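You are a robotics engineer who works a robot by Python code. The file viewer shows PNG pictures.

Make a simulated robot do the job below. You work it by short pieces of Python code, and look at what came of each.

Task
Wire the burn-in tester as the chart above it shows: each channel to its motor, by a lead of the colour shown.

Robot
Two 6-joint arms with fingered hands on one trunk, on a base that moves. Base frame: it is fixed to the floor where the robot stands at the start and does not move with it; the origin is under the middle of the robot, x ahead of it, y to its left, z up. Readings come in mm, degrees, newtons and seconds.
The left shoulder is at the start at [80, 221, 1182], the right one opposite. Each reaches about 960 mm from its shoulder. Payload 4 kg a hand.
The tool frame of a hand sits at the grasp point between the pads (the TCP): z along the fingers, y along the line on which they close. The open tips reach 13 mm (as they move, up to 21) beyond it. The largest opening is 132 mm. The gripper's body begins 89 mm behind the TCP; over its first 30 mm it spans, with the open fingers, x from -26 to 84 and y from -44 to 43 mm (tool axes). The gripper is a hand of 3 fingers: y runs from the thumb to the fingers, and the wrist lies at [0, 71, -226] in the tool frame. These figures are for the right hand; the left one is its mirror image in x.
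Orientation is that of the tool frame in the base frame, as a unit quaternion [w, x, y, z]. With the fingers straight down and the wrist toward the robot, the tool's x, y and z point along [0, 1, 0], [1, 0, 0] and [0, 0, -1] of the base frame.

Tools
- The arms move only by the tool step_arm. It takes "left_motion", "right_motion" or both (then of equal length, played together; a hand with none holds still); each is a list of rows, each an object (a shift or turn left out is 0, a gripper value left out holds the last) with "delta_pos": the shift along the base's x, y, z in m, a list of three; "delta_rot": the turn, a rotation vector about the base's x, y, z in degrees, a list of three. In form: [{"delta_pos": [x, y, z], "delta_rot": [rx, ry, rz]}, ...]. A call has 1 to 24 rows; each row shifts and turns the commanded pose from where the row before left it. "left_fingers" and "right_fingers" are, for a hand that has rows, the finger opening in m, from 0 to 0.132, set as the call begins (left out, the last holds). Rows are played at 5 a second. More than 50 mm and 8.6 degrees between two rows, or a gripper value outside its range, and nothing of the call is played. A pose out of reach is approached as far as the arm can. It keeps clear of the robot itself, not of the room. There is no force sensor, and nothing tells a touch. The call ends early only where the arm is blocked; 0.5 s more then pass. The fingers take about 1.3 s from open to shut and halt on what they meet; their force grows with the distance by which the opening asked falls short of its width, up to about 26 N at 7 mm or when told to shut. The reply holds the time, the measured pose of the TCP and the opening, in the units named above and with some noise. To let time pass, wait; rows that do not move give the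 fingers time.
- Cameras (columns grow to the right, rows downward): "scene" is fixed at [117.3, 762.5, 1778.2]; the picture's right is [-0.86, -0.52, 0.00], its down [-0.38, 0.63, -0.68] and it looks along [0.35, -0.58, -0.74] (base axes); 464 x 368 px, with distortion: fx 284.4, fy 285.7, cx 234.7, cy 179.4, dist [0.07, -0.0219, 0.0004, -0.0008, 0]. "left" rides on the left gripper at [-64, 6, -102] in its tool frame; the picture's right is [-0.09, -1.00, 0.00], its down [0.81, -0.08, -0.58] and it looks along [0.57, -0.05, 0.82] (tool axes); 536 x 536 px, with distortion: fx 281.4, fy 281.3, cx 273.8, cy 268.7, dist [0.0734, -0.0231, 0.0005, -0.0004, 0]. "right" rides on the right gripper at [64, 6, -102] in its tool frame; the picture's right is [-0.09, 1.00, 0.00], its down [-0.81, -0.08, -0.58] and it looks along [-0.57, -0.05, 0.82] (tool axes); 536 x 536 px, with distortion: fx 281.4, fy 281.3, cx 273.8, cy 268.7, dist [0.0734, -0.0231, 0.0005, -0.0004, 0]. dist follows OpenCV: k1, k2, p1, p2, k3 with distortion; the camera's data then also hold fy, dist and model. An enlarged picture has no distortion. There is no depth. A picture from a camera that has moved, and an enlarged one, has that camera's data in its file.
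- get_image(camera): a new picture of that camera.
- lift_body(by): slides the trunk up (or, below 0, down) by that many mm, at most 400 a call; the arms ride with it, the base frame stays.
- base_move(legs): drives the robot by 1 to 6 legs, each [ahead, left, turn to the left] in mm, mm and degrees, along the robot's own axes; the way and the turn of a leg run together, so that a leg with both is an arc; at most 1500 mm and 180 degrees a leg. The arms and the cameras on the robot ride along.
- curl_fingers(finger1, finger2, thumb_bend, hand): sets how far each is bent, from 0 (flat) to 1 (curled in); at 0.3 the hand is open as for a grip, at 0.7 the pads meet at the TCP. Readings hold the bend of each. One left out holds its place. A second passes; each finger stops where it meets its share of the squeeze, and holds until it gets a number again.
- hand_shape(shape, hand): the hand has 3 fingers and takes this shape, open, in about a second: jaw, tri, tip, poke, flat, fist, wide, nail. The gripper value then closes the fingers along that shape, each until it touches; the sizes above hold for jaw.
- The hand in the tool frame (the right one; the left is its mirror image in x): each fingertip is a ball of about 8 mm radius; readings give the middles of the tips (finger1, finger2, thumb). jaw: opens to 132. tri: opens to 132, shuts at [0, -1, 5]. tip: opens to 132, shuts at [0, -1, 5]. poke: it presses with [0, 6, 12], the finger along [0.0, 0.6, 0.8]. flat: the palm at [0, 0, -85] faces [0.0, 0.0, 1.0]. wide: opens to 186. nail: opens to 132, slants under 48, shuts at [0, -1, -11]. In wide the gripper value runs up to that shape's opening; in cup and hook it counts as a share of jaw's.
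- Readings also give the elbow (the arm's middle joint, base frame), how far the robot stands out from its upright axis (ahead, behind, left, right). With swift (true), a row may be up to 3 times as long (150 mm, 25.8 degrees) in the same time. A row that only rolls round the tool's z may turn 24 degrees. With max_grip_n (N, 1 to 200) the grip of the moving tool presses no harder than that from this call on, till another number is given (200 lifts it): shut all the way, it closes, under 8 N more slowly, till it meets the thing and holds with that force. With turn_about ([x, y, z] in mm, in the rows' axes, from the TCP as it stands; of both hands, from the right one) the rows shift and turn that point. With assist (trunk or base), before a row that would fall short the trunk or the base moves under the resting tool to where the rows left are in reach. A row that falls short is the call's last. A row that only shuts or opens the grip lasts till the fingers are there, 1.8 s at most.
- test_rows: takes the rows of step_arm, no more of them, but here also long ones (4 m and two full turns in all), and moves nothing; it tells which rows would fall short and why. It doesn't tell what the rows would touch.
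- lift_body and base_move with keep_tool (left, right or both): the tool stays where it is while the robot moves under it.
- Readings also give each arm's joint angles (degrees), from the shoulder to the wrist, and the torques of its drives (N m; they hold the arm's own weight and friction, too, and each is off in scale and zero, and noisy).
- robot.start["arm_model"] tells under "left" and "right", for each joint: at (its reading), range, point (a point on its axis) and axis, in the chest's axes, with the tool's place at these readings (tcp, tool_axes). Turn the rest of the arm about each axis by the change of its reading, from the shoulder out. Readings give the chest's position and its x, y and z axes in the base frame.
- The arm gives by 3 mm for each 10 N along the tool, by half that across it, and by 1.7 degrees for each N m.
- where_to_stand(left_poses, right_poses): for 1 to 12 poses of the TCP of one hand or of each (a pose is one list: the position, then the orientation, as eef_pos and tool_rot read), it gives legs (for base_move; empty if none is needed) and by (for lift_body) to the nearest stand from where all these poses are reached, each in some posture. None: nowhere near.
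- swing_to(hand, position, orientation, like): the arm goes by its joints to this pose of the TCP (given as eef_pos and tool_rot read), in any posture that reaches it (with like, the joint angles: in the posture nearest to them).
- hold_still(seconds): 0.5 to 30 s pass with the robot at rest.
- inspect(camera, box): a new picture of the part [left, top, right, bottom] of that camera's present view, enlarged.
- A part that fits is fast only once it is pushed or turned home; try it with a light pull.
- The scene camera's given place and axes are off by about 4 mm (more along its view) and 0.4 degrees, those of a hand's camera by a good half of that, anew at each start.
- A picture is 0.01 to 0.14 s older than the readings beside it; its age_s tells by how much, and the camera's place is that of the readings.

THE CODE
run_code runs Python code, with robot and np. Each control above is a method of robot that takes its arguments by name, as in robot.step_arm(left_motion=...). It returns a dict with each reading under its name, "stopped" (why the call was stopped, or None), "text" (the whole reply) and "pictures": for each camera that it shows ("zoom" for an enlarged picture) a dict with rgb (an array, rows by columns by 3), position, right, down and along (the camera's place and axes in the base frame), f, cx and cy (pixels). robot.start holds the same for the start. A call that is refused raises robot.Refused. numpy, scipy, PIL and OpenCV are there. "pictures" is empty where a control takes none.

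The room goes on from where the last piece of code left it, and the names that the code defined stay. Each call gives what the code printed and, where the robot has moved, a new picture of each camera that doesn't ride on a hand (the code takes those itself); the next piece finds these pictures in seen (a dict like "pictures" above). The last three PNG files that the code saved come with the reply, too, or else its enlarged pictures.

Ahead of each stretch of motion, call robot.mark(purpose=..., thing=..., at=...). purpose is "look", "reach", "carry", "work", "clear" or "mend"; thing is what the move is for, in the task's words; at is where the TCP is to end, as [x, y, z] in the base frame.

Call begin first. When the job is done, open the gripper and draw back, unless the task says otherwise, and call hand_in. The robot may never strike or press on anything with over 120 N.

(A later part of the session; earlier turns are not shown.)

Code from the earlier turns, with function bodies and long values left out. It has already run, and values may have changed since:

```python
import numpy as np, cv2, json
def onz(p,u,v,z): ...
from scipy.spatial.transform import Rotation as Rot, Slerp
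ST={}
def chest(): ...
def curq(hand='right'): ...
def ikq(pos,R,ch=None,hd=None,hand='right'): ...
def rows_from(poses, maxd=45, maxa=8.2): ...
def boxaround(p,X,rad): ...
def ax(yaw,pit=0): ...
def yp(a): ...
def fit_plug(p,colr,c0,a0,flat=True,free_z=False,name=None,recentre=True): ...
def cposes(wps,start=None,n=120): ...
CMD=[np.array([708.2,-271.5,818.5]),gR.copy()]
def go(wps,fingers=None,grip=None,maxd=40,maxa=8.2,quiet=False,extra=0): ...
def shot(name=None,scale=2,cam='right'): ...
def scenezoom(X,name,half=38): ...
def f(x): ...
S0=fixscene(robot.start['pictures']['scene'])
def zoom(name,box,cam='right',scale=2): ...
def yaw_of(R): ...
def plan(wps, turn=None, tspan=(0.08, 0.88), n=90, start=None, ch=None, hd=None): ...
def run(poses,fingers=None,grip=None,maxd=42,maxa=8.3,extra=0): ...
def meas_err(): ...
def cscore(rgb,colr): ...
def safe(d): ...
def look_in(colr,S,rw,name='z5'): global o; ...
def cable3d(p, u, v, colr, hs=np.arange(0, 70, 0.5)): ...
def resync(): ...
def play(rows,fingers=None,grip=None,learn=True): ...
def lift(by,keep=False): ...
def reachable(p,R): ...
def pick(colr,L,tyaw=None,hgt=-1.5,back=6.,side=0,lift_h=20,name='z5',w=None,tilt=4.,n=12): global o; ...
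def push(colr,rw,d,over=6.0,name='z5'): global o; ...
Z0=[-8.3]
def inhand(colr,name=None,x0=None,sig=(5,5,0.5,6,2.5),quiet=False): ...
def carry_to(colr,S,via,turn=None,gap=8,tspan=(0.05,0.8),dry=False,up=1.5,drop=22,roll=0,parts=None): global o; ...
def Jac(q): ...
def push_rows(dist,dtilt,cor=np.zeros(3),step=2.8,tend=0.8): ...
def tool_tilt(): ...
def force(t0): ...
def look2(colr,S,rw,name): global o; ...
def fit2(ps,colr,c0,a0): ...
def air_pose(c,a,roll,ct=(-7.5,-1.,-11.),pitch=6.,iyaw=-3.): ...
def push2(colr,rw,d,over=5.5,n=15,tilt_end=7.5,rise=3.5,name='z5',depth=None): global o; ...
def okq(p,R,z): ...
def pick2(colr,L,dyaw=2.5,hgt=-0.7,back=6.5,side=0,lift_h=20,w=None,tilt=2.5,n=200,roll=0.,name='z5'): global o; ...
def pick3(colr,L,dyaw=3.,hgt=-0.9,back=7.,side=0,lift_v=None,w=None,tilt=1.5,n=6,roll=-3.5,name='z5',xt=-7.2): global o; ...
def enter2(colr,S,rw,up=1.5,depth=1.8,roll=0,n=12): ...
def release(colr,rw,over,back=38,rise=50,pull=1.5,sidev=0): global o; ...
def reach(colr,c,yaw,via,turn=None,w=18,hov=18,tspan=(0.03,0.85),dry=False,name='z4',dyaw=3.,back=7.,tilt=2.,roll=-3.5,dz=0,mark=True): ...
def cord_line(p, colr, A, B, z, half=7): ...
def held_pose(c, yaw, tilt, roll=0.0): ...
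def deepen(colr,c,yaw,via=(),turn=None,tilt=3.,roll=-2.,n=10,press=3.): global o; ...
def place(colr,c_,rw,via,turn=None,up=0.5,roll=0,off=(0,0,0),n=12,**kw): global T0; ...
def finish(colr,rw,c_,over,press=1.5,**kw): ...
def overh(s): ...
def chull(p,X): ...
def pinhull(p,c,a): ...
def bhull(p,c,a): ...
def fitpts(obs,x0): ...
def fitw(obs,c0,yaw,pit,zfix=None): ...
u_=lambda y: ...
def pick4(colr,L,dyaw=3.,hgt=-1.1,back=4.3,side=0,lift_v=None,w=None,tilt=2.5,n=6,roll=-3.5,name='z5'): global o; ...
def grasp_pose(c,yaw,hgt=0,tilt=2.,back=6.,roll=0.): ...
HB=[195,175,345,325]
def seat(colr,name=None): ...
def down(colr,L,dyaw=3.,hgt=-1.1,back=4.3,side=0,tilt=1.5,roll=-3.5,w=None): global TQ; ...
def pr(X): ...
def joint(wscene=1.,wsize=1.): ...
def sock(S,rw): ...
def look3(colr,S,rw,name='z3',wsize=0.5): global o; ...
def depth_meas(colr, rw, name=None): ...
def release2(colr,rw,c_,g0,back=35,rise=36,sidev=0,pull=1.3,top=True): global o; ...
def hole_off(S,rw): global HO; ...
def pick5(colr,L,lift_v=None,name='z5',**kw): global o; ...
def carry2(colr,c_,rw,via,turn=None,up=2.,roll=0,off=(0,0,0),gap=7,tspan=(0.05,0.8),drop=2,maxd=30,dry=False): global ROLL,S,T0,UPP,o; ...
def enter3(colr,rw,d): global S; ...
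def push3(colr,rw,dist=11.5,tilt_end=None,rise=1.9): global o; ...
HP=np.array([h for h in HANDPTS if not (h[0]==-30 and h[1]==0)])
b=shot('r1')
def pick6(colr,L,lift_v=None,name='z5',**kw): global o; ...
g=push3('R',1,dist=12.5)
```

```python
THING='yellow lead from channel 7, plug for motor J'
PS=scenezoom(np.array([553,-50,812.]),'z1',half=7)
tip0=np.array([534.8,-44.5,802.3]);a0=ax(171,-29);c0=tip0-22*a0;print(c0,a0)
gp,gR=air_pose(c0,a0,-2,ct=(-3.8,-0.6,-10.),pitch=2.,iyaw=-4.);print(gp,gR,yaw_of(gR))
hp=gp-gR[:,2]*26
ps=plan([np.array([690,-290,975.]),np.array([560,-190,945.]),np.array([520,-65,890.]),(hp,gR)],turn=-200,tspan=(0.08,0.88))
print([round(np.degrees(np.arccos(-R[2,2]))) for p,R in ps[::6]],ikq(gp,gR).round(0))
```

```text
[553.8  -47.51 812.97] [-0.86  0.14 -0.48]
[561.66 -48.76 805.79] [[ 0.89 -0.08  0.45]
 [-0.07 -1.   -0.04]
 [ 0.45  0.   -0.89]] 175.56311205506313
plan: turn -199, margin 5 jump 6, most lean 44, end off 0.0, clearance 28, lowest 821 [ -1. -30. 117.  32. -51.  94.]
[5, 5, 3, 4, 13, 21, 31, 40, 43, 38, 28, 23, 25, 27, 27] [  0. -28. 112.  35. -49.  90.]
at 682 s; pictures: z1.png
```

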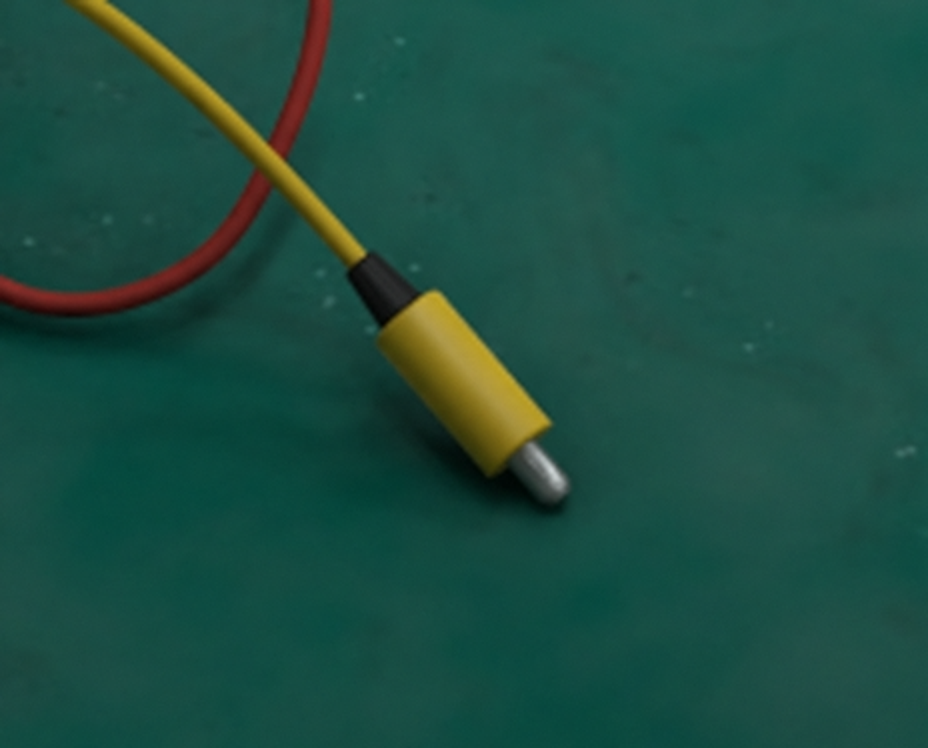

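```python
robot.mark(purpose='reach',thing=THING,at=gp.tolist())
lift(110,keep=True)
ps=plan([np.array([690,-290,972.]),np.array([560,-190,935.]),np.array([522,-70,885.]),(hp,gR)],turn=-200,tspan=(0.08,0.88));assert ps is not None
print(ikq(gp,gR).round(0))
run(ps,fingers=20,grip=200,extra=1)
b=shot('r1');PH=zoom('z4',boxaround(b,c0,32));print(meas_err())
of=fit_plug(PH,'Y',c0,a0,flat=False,name='z3');print(of['c'],yp(of['a']),of['inl'],of['rms'])
```

```text
lift: chest [  1.6   0.1 107.3] tcp [ 0.3 -0.2 -0.3]
err [ 3.43  1.56 -0.21]
plan: turn -199, margin 5 jump 4, most lean 29, end off 0.0, clearance 28, lowest 821 [ -2. -25.  96.  43. -37.  79.]
[ -0. -22.  89.  47. -36.  74.]
time: 690.3
left_eef_pos: [377.6, 829.9, 1150.5]
left_tool_rot: [-0.048, 0.555, 0.795, 0.242]
left_gripper_width: 132.0
left_shape: jaw
left_bend: [0.3, 0.3, 0.3]
left_fingertips: [[-12.2, 73.5, 5.5], [11.2, 74.2, 4.6], [-0.3, -74.6, 4.0]]
left_joint angles: [40.8, 37.6, 0.0, 77.7, -30.6, -115.9, -47.2]
left_joint torques: [1.68, 27.35, -0.14, 5.65, -0.37, 0.08, 0.2]
left_elbow: [238.8, 463.3, 1261.4]
right_eef_pos: [534.1, -112.9, 909.7]
right_tool_rot: [-0.038, 0.958, 0.218, 0.183]
right_gripper_width: 20.5
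right_shape: nail
right_bend: [0.69, 0.7, 0.48]
right_fingertips: [[11.7, 17.7, -10.4 ...  10 (row 10: the arm would meet the robot's body; short by 16.0 mm and 8.0 degrees)
right joints allow a turn about the tool's z of: [0.0, -240.0]
trunk travel left (down, up): [-791.0, 49.0]
robot x, y, heading: [119.1, -3.3, 20.5]
stands out: [617.0, 290.0, 705.0, 393.0]
chest position: [121.0, 2.1, 1535.6]
chest axes: [[0.9369, 0.3496, -0.002], [-0.3496, 0.9369, -0.0009], [0.0016, 0.0015, 1.0]]
CMD was [549.88 -47.75 828.95]
Traceback (most recent call last):
  File "code317", line 5, in <module>
    run(ps,fingers=20,grip=200,extra=1)
    ~~~^^^^^^^^^^^^^^^^^^^^^^^^^^^^^^^^
  File "code51", line 72, in run
    r=play(pt,fingers if i==0 else None,grip if i==0 else None)
  File "code71", line 16, in play
    print(r['text'][:600],'...',r['text'][-400:]);print('CMD was',CMD[0]);CMD[1]=R;resync();raise RuntimeError('arm did not follow')
                                                                                            ^^^^^^^^^^^^^^^^^^^^^^^^^^^^^^^^^^^^^^^^
RuntimeError: arm did not follow
at 690 s; pictures: scene
```

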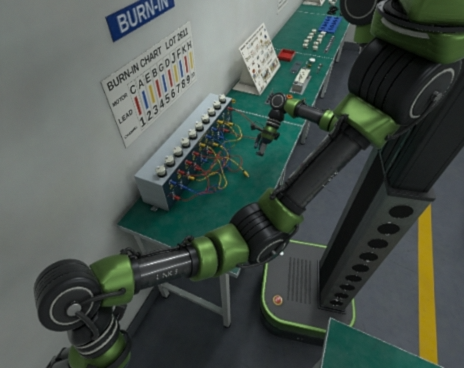

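```python
print(CMD[0],yaw_of(CMD[1]),curq().round(0),ST['right_elbow'],ST['right_joint angles'])
def trial(poses):
    rows=[];P,R=CMD[0],CMD[1]
    for p,Rk in poses:
        rows.append({'delta_pos':((p-P)/1000).tolist(),'delta_rot':np.degrees(Rot.from_matrix(Rk@R.T).as_rotvec()).tolist()});P,R=p,Rk
    return robot.test_rows(right_motion=rows)['text']
for pit in (2,8,15,22,29):
  for roll in (-2,):
    g_,R_=air_pose(c0,a0,roll,ct=(-3.8,-0.6,-10.),pitch=pit,iyaw=-4.)
    print(pit,roll,ikq(g_,R_).round(0),trial([(g_-R_[:,2]*26,R_),(g_,R_)])[:500],'\n')
```

```text
[ 535.47 -112.53  909.34] -154.2786920377245 [ 29. -24. 111.  44. -95.  48.] [152.7, -159.7, 1179.4] [29.0, -24.2, 0.0, 111.0, 43.6, -94.9, 48.5]
2 -2 [  0. -22.  89.  47. -36.  74.] right hand would fall short: row 1, 2 (row 1: the arm would meet the robot's body; short by 103.0 mm and 30.0 degrees; another posture of the arm reaches the last pose; with assist the robot looks for a place from which the rows are in reach)
right fingertips at the last pose, as now bent (base frame): [[564.0, -66.0, 823.0], [542.0, -64.0, 812.0], [555.0, -28.0, 818.0]] 

8 -2 [  2. -20.  90.  44. -44.  79.] right hand would fall short: row 1, 2 (row 1: the arm would meet the robot's body; short by 102.0 mm and 30.0 degrees; another posture of the arm reaches the last pose; with assist the robot looks for a place from which the rows are in reach)
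right fingertips at the last pose, as now bent (base frame): [[564.0, -66.0, 821.0], [542.0, -64.0, 813.0], [556.0, -28.0, 818.0]] 

15 -2 [  5. -17.  89.  43. -52.  84.] right hand would fall short: row 1, 2 (row 1: the arm would meet the robot's body; short by 98.0 mm and 29.0 degrees; another posture of the arm reaches the last pose; with assist the robot looks for a place from which the rows are in reach)
right fingertips at the last pose, as now bent (base frame): [[565.0, -66.0, 820.0], [542.0, -64.0, 814.0], [556.0, -28.0, 818.0]] 

22 -2 [  7. -14.  87.  42. -60.  88.] every row is in reach
right fingertips at the last pose, as now bent (base frame): [[565.0, -66.0, 818.0], [542.0, -64.0, 815.0], [556.0, -28.0, 817.0]] 

29 -2 [  9. -11.  84.  42. -67.  92.] every row is in reach
right fingertips at the last pose, as now bent (base frame): [[566.0, -66.0, 816.0], [542.0, -64.0, 816.0], [557.0, -28.0, 817.0]]
at 690 s; pictures: scene
```

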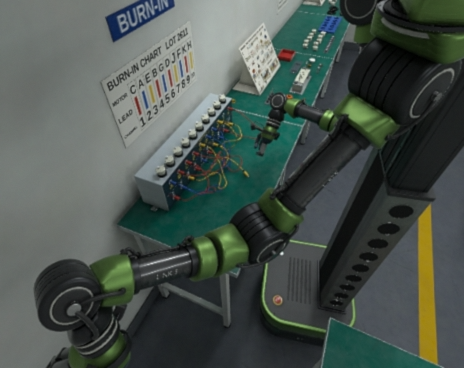

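```python
b=shot('r1');PH=zoom('z4',boxaround(b,c0,34));print(meas_err())
of=fit_plug(PH,'Y',c0,a0,flat=False,name='z3');print(of['c'],yp(of['a']),of['inl'],of['rms'])
```

```text
[-1.2  0.6  0.6]
[554.72 -51.29 814.59] (np.float64(165.87161005051925), np.float64(-26.618175633661696)) 0.8208955223880597 0.05419826737216286
at 690 s; pictures: r1.png, z4.png, z3.png
```

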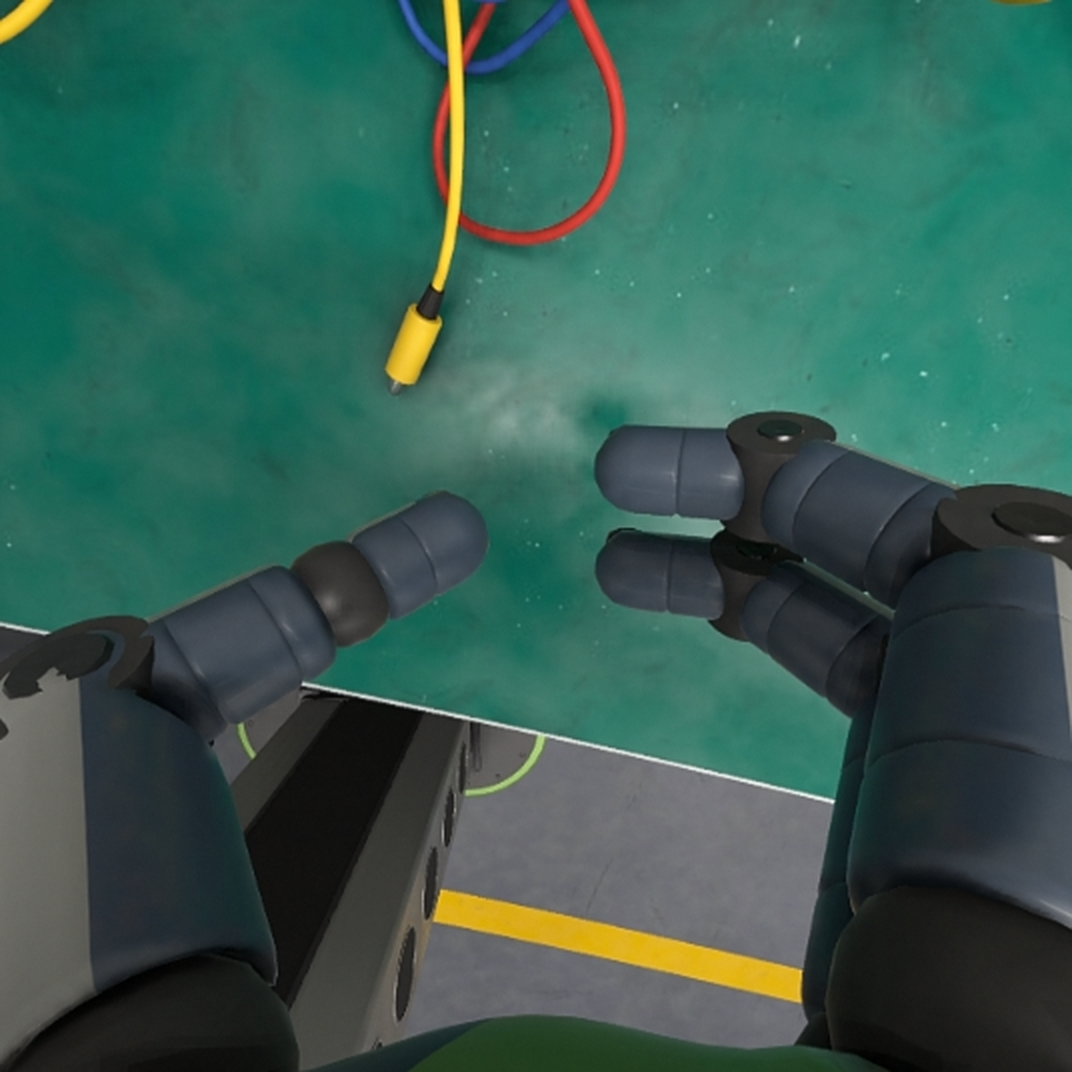

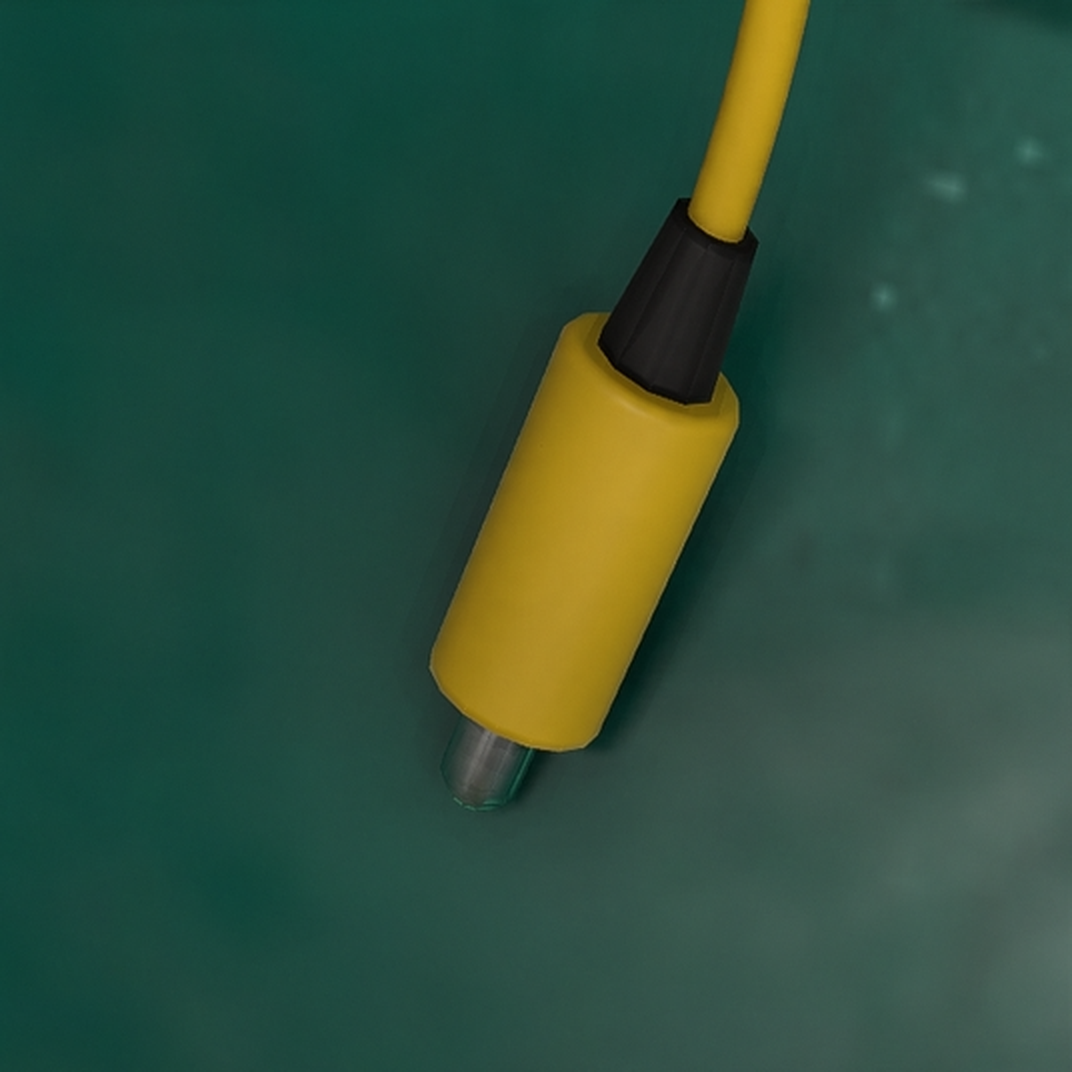

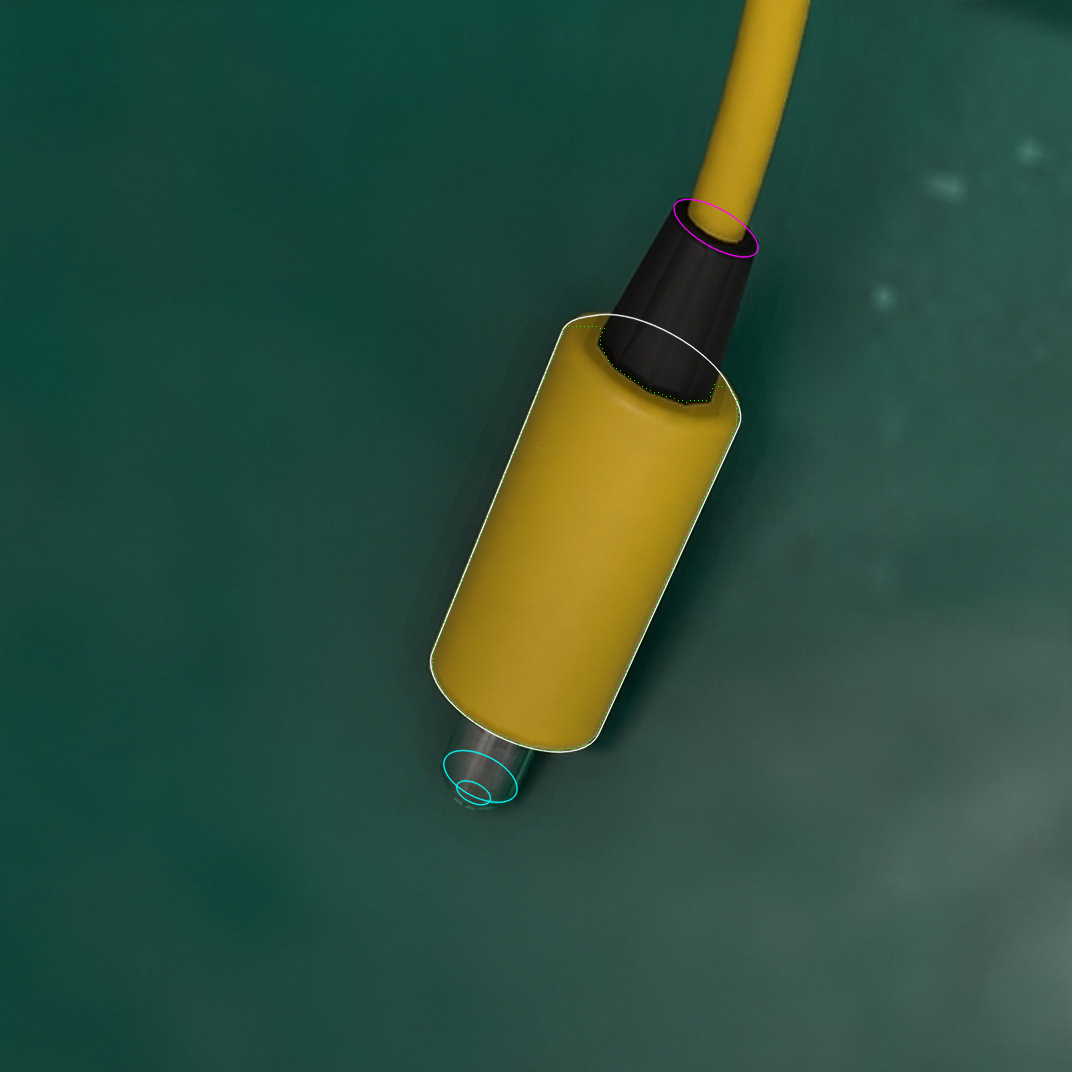

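```python
c1=np.array([555.,-49.5,812.7]);a1=ax(166,-26.6);ch0,hd0=chest()
for pit in (3,8):
  for roll in (-2,4,8,12,16):
    g_,R_=air_pose(c1,a1,roll,ct=(-3.8,-0.6,-10.),pitch=pit,iyaw=-4.);h_=g_-R_[:,2]*20
    X=g_+HP[:10]@R_.T;ch=ch0.copy();ch[2]=1580
    print(pit,roll,'j2 hover %.1f grasp %.1f | at 1580 %.1f'%(ikq(h_,R_)[1],ikq(g_,R_)[1],ikq(h_,R_,ch,hd0)[1]),'j1 %.0f'%ikq(h_,R_)[0],'lowest %.1f'%X[:,2].min(),trial([(h_,R_),(g_,R_)])[:110].replace('\n',' '))
for px,z in (((327,320),800),((330,368),800),((440,368),800),((262,300),230),((290,335),230),((325,335),230),((305,245),230)):
    print(px,onz(S0,px[0],px[1],z).round(0))
```

```text
3 -2 j2 hover -23.5 grasp -21.3 | at 1580 -20.2 j1 -1 lowest 803.0 right hand would fall short: row 1, 2 (row 1: the arm would meet the robot's body; short by 106.0 mm and 35.0 
3 4 j2 hover -22.1 grasp -20.2 | at 1580 -18.9 j1 -7 lowest 804.9 right hand would fall short: row 1, 2 (row 1: the arm would meet the robot's body; short by 107.0 mm and 37.0 
3 8 j2 hover -20.8 grasp -19.1 | at 1580 -17.7 j1 -11 lowest 805.0 right hand would fall short: row 1, 2 (row 1: the arm would meet the robot's body; short by 108.0 mm and 40.0 
3 12 j2 hover -19.2 grasp -17.8 | at 1580 -16.2 j1 -14 lowest 803.9 right hand would fall short: row 1, 2 (row 1: the arm would meet the robot's body; short by 108.0 mm and 42.0 
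3 16 j2 hover -17.4 grasp -16.2 | at 1580 -14.4 j1 -17 lowest 802.9 right hand would fall short: row 1, 2 (row 1: the arm would meet the robot's body; short by 108.0 mm and 45.0 
8 -2 j2 hover -21.7 grasp -19.7 | at 1580 -18.5 j1 1 lowest 803.4 right hand would fall short: row 1, 2 (row 1: the arm would meet the robot's body; short by 105.0 mm and 34.0 
8 4 j2 hover -20.3 grasp -18.6 | at 1580 -17.3 j1 -4 lowest 805.3 right hand would fall short: row 1, 2 (row 1: the arm would meet the robot's body; short by 107.0 mm and 38.0 
8 8 j2 hover -19.1 grasp -17.6 | at 1580 -16.2 j1 -8 lowest 804.5 right hand would fall short: row 1, 2 (row 1: the arm would meet the robot's body; short by 107.0 mm and 40.0 
8 12 j2 hover -17.6 grasp -16.3 | at 1580 -14.7 j1 -11 lowest 803.4 right hand would fall short: row 1, 2 (row 1: the arm would meet the robot's body; short by 108.0 mm and 43.0 
8 16 j2 hover -15.9 grasp -14.8 | at 1580 -13.1 j1 -14 lowest 802.4 right hand would fall short: row 1, 2 (row 1: the arm would meet the robot's body; short by 108.0 mm and 46.0 
(327, 320) [ 23. 363. 800.]
(330, 368) [-23. 480. 800.]
(440, 368) [-284.  316.  800.]
(262, 300) [290. 213. 230.]
(290, 335) [ 99. 287. 230.]
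(325, 335) [-44. 198. 230.]
(305, 245) [ 215. -208.  230.]
at 690 s; pictures: scene
```

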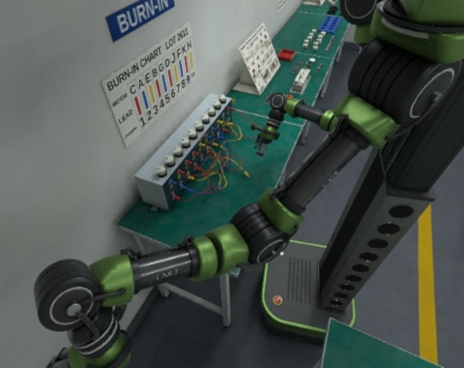

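```python
gv,Rv=air_pose(c1,a1,-2,ct=(-3.8,-0.6,-10.),pitch=30,iyaw=-4.);via0=(gv-Rv[:,2]*26,Rv)
print(trial([via0])[:80])
for pit in (3,8,14):
  for roll in (-2,8,16):
    g_,R_=air_pose(c1,a1,roll,ct=(-3.8,-0.6,-10.),pitch=pit,iyaw=-4.);h_=g_-R_[:,2]*20
    t1=trial([via0,(h_,R_),(g_,R_)]);t2=trial([via0,(g_,R_)])
    print(pit,roll,ikq(h_,R_)[:3].round(0),ikq(g_,R_)[:3].round(0),'|',t1.split('\n')[0][28:125],'|',t2.split('\n')[0][28:125])
```

```text
every row is in reach
right fingertips at the last pose, as now bent (base frame
3 -2 [ -1. -24.  95.] [ -0. -21.  90.] |  | 
3 8 [-11. -21.  94.] [ -9. -19.  90.] |  | 
3 16 [-17. -17.  92.] [-15. -16.  88.] |  | 
8 -2 [  1. -22.  95.] [  2. -20.  90.] |  | 
8 8 [ -8. -19.  94.] [ -6. -18.  90.] |  | 
8 16 [-14. -16.  92.] [-12. -15.  88.] |  | 
14 -2 [  4. -19.  94.] [  5. -17.  89.] |  | 
14 8 [ -4. -17.  94.] [ -3. -15.  89.] |  | 
14 16 [-10. -14.  92.] [ -8. -13.  88.] |  |
at 690 s; pictures: scene
```

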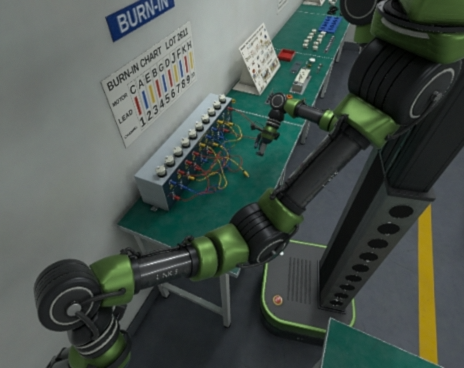

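```python
gp,gR=air_pose(c1,a1,0,ct=(-3.8,-0.6,-10.),pitch=3,iyaw=-4.);hp=gp-gR[:,2]*20
gv,Rv=air_pose(c1,a1,0,ct=(-3.8,-0.6,-10.),pitch=20,iyaw=-4.)
wps=[(gv-Rv[:,2]*42+np.array([0,-8,0]),Rv),(hp,gR)]
rows=rows_from(cposes(wps,start=tuple(CMD)),30,8.2);t=robot.test_rows(right_motion=rows)['text'];print(len(rows),t[:200])
if t.startswith('every row'):
    go(wps,maxd=30,extra=1)
    b=shot('r1');PH2=zoom('z4',boxaround(b,c1,32));print(meas_err())
    of=fit_plug(PH2,'Y',c1,a1,flat=False,name='z3');print(of['c'],yp(of['a']),of['inl'],of['rms'],CMD[1].T@(of['c']-CMD[0]))
```

```text
7 every row is in reach
right fingertips at the last pose, as now bent (base frame): [[555.0, -67.0, 841.0], [534.0, -63.0, 831.0], [551.0, -28.0, 836.0]]
t 692.5 cmd [554.45 -49.67 823.4 ] meas-cmd [-1.95  1.47  1.6 ] [ 0.03 -0.15  0.22] w 20.5
[-2.87  1.41  1.58]
[556.56 -50.77 812.51] (np.float64(166.33336997634564), np.float64(-25.07076749607522)) 0.8314176245210728 0.047763387655703704 [-2.27  0.36 10.9 ]
at 692 s; pictures: scene, r1.png, z4.png, z3.png
```

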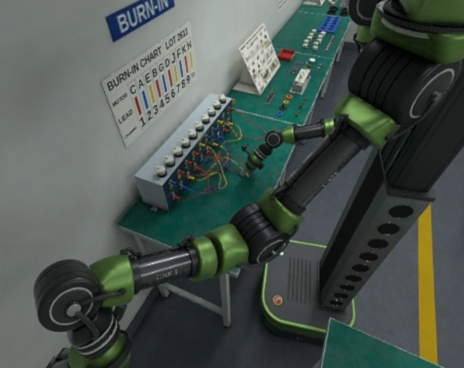

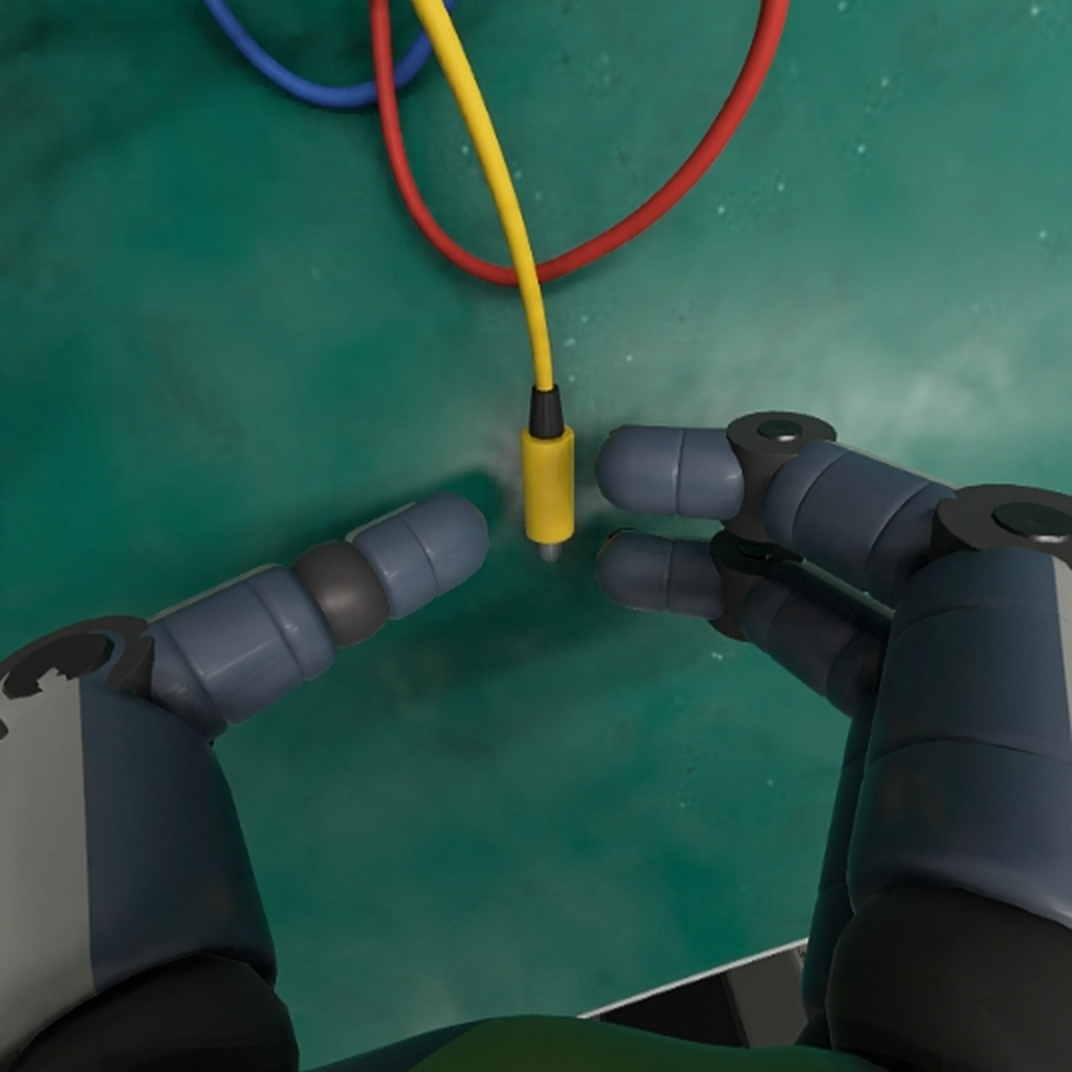

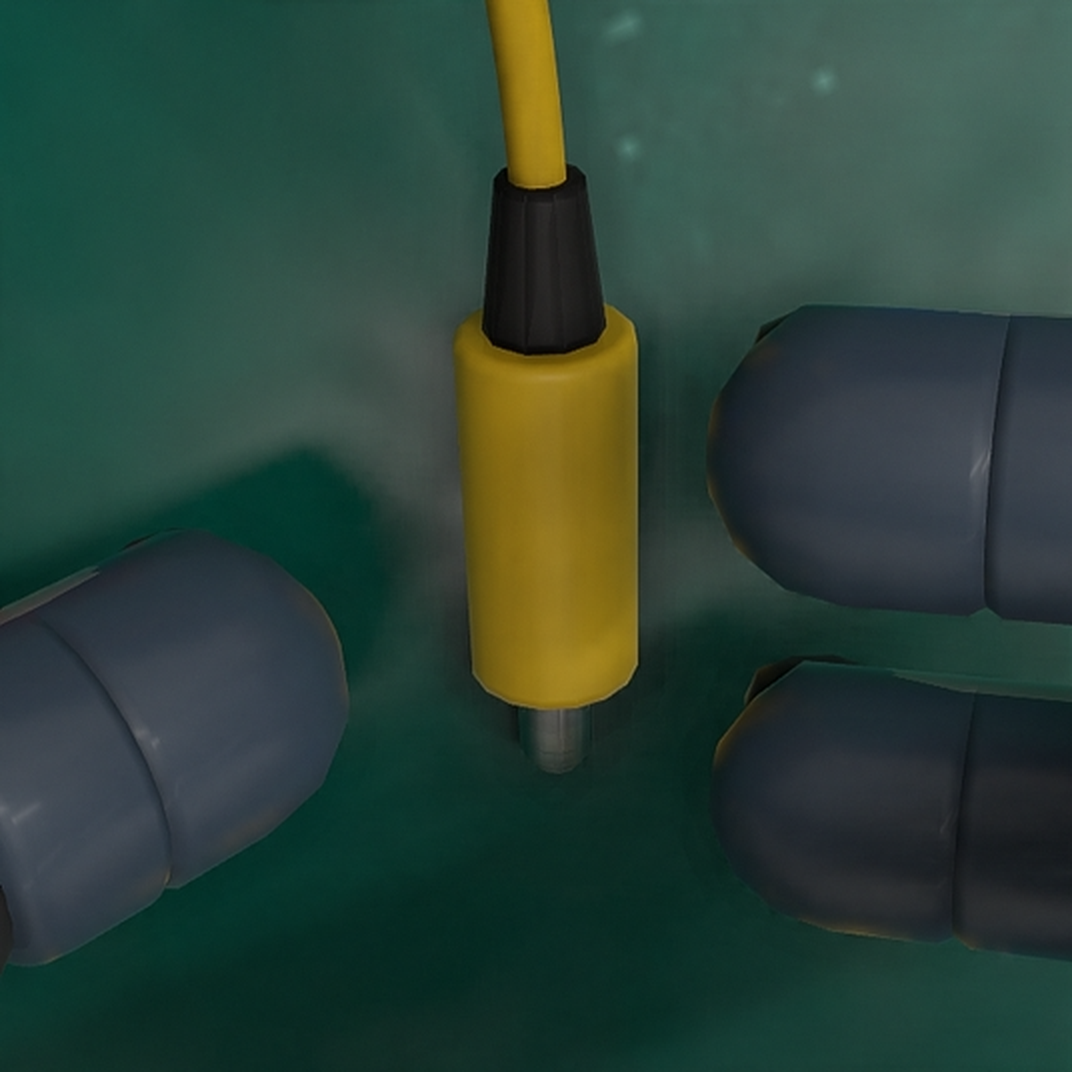

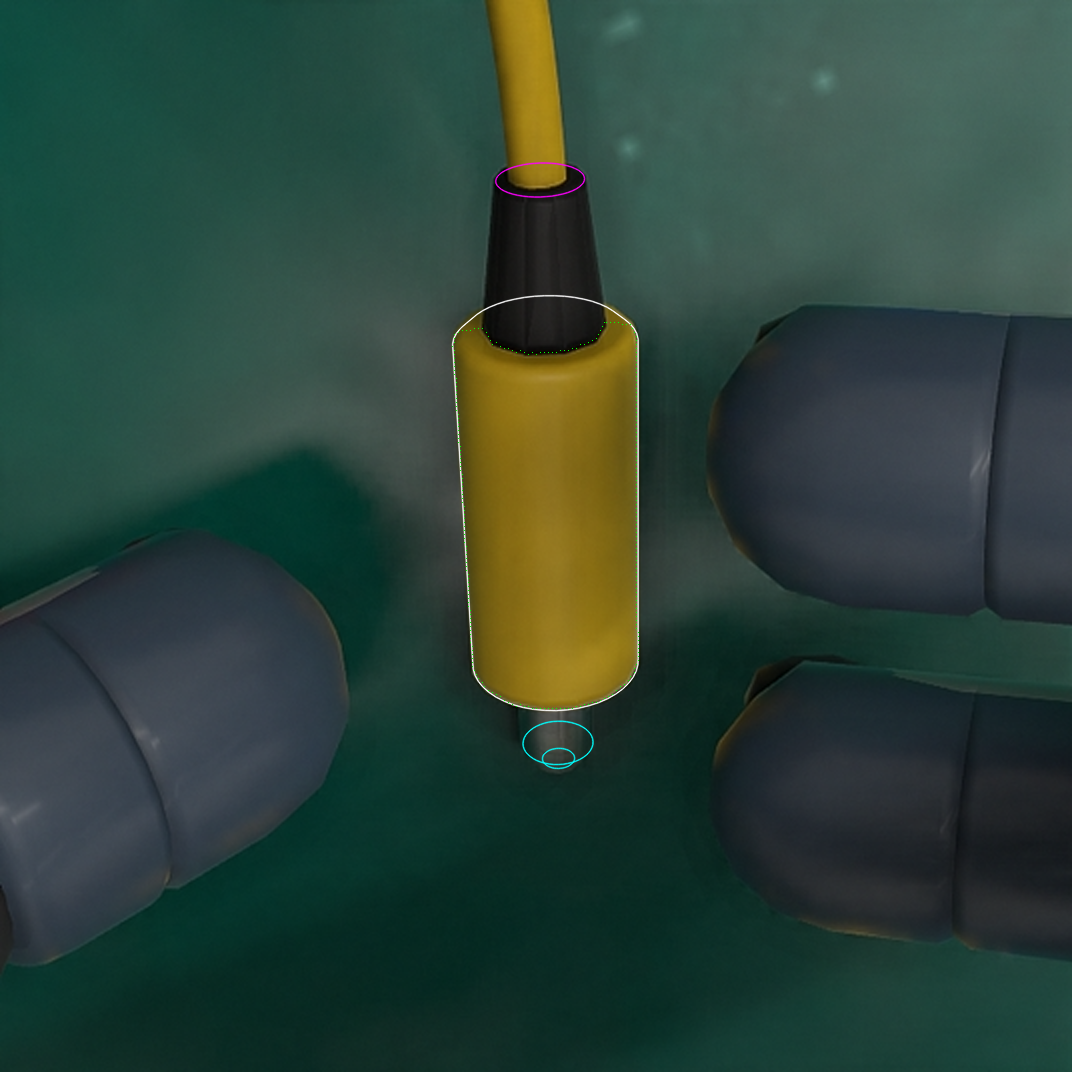

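```python
import inspect as _i
print(Z0 if 'Z0' in globals() else None, ST['right_fingertips'], ST['right_gripper_width'])
b=shot('r2'); zoom('z1',HB)
```

```text
[-9.0] [[11.7, 17.7, -10.4], [-12.4, 18.0, -11.2], [0.7, -19.4, -12.2]] 20.5
at 692 s; pictures: r2.png, z1.png
```

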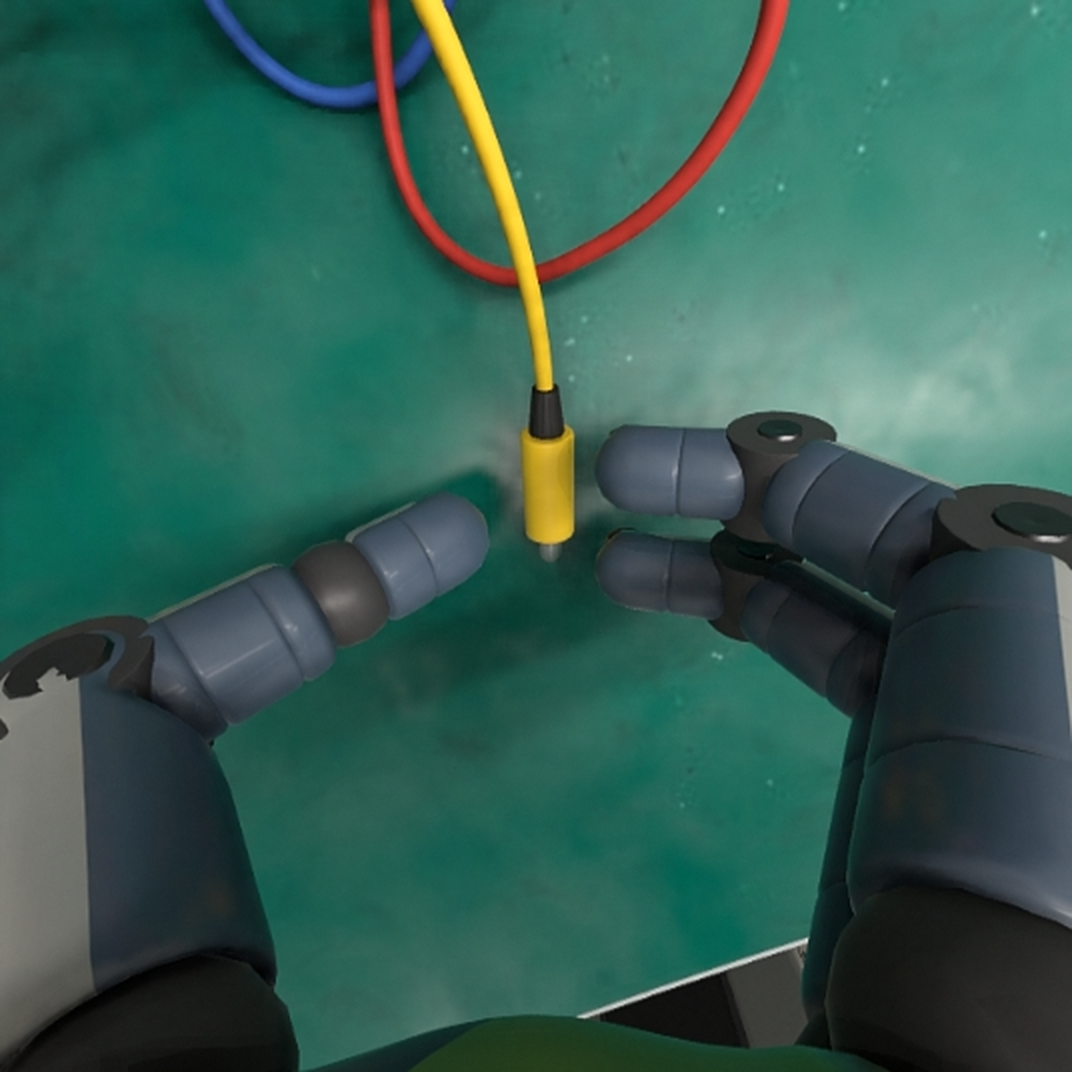

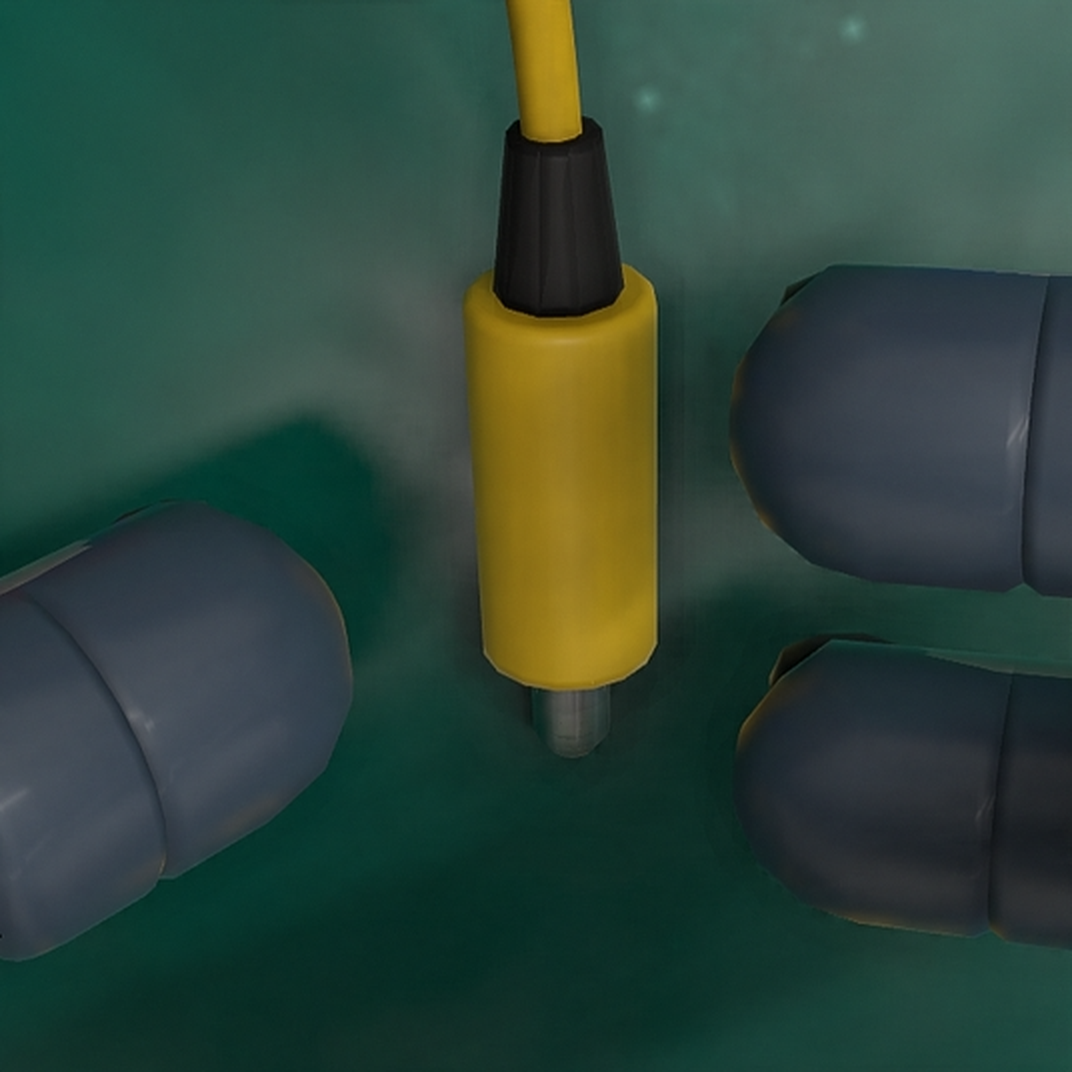

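```python
gp,gR=air_pose(of['c'],of['a'],0,ct=(-3.8,-0.6,-10.),pitch=2.5,iyaw=-4.)
print(gp,gR,np.degrees(Rot.from_matrix(gR@CMD[1].T).as_rotvec()),gR.T@(gp-CMD[0]))
for t in [[-12.4,18,-11.2],[11.7,17.7,-10.4],[0.7,-19.4,-12.2],[-12.4,13,-11.2]]:
    w=gp+gR@np.array(t);print(w,w[2]-8-799.5)
print(meas_err())
print(trial([(gp,gR)]))
```

```text
[563.64 -52.87 804.75] [[ 0.91 -0.17  0.37]
 [-0.15 -0.98 -0.09]
 [ 0.38  0.03 -0.92]] [0.28 0.99 0.35] [ 1.72  0.99 20.94]
[545.03 -67.67 810.88] 3.379626859168866
[567.35 -71.07 819.36] 11.855037461473785
[563.12 -32.74 815.71] 8.211923173665241
[545.9  -62.75 810.73] 3.2319754102243223
[-2.87  1.41  1.58]
every row is in reach
right fingertips at the last pose, as now bent (base frame): [[565.0, -70.0, 822.0], [543.0, -66.0, 813.0], [560.0, -32.0, 817.0]]
at 692 s; pictures: scene
```

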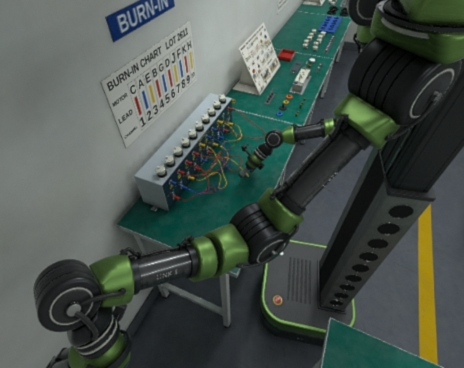

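```python
robot.mark(purpose='reach',thing=THING,at=gp.tolist())
go([(gp,gR)],maxd=7,extra=1)
p=zoom('z1',HB)
o3=fit_plug(p,'Y',of['c'],of['a'],flat=False,name='z2',recentre=False)
print(o3,yp(o3['a']),CMD[1].T@(o3['c']-CMD[0]),CMD[1].T@o3['a'])
print(ST['right_fingertips'])
```

```text
t 694.0 cmd [563.64 -52.87 804.75] meas-cmd [-3.34  0.87  1.85] [ 0.28 -0.35 -0.05] w 20.5
{'c': array([556.67, -50.93, 813.6 ]), 'a': array([-0.9 ,  0.22, -0.39]), 'inl': np.float64(0.8033333333333333), 'rms': np.float64(0.06047638571966401), 'n': 241} (np.float64(166.48420230242368), np.float64(-22.93809799814895)) [ -3.25  -0.43 -10.94] [-1.   -0.07  0.01]
[[11.7, 17.7, -10.4], [-12.4, 18.0, -11.2], [0.7, -19.4, -12.2]]
at 694 s; pictures: scene, z1.png, z2.png
```

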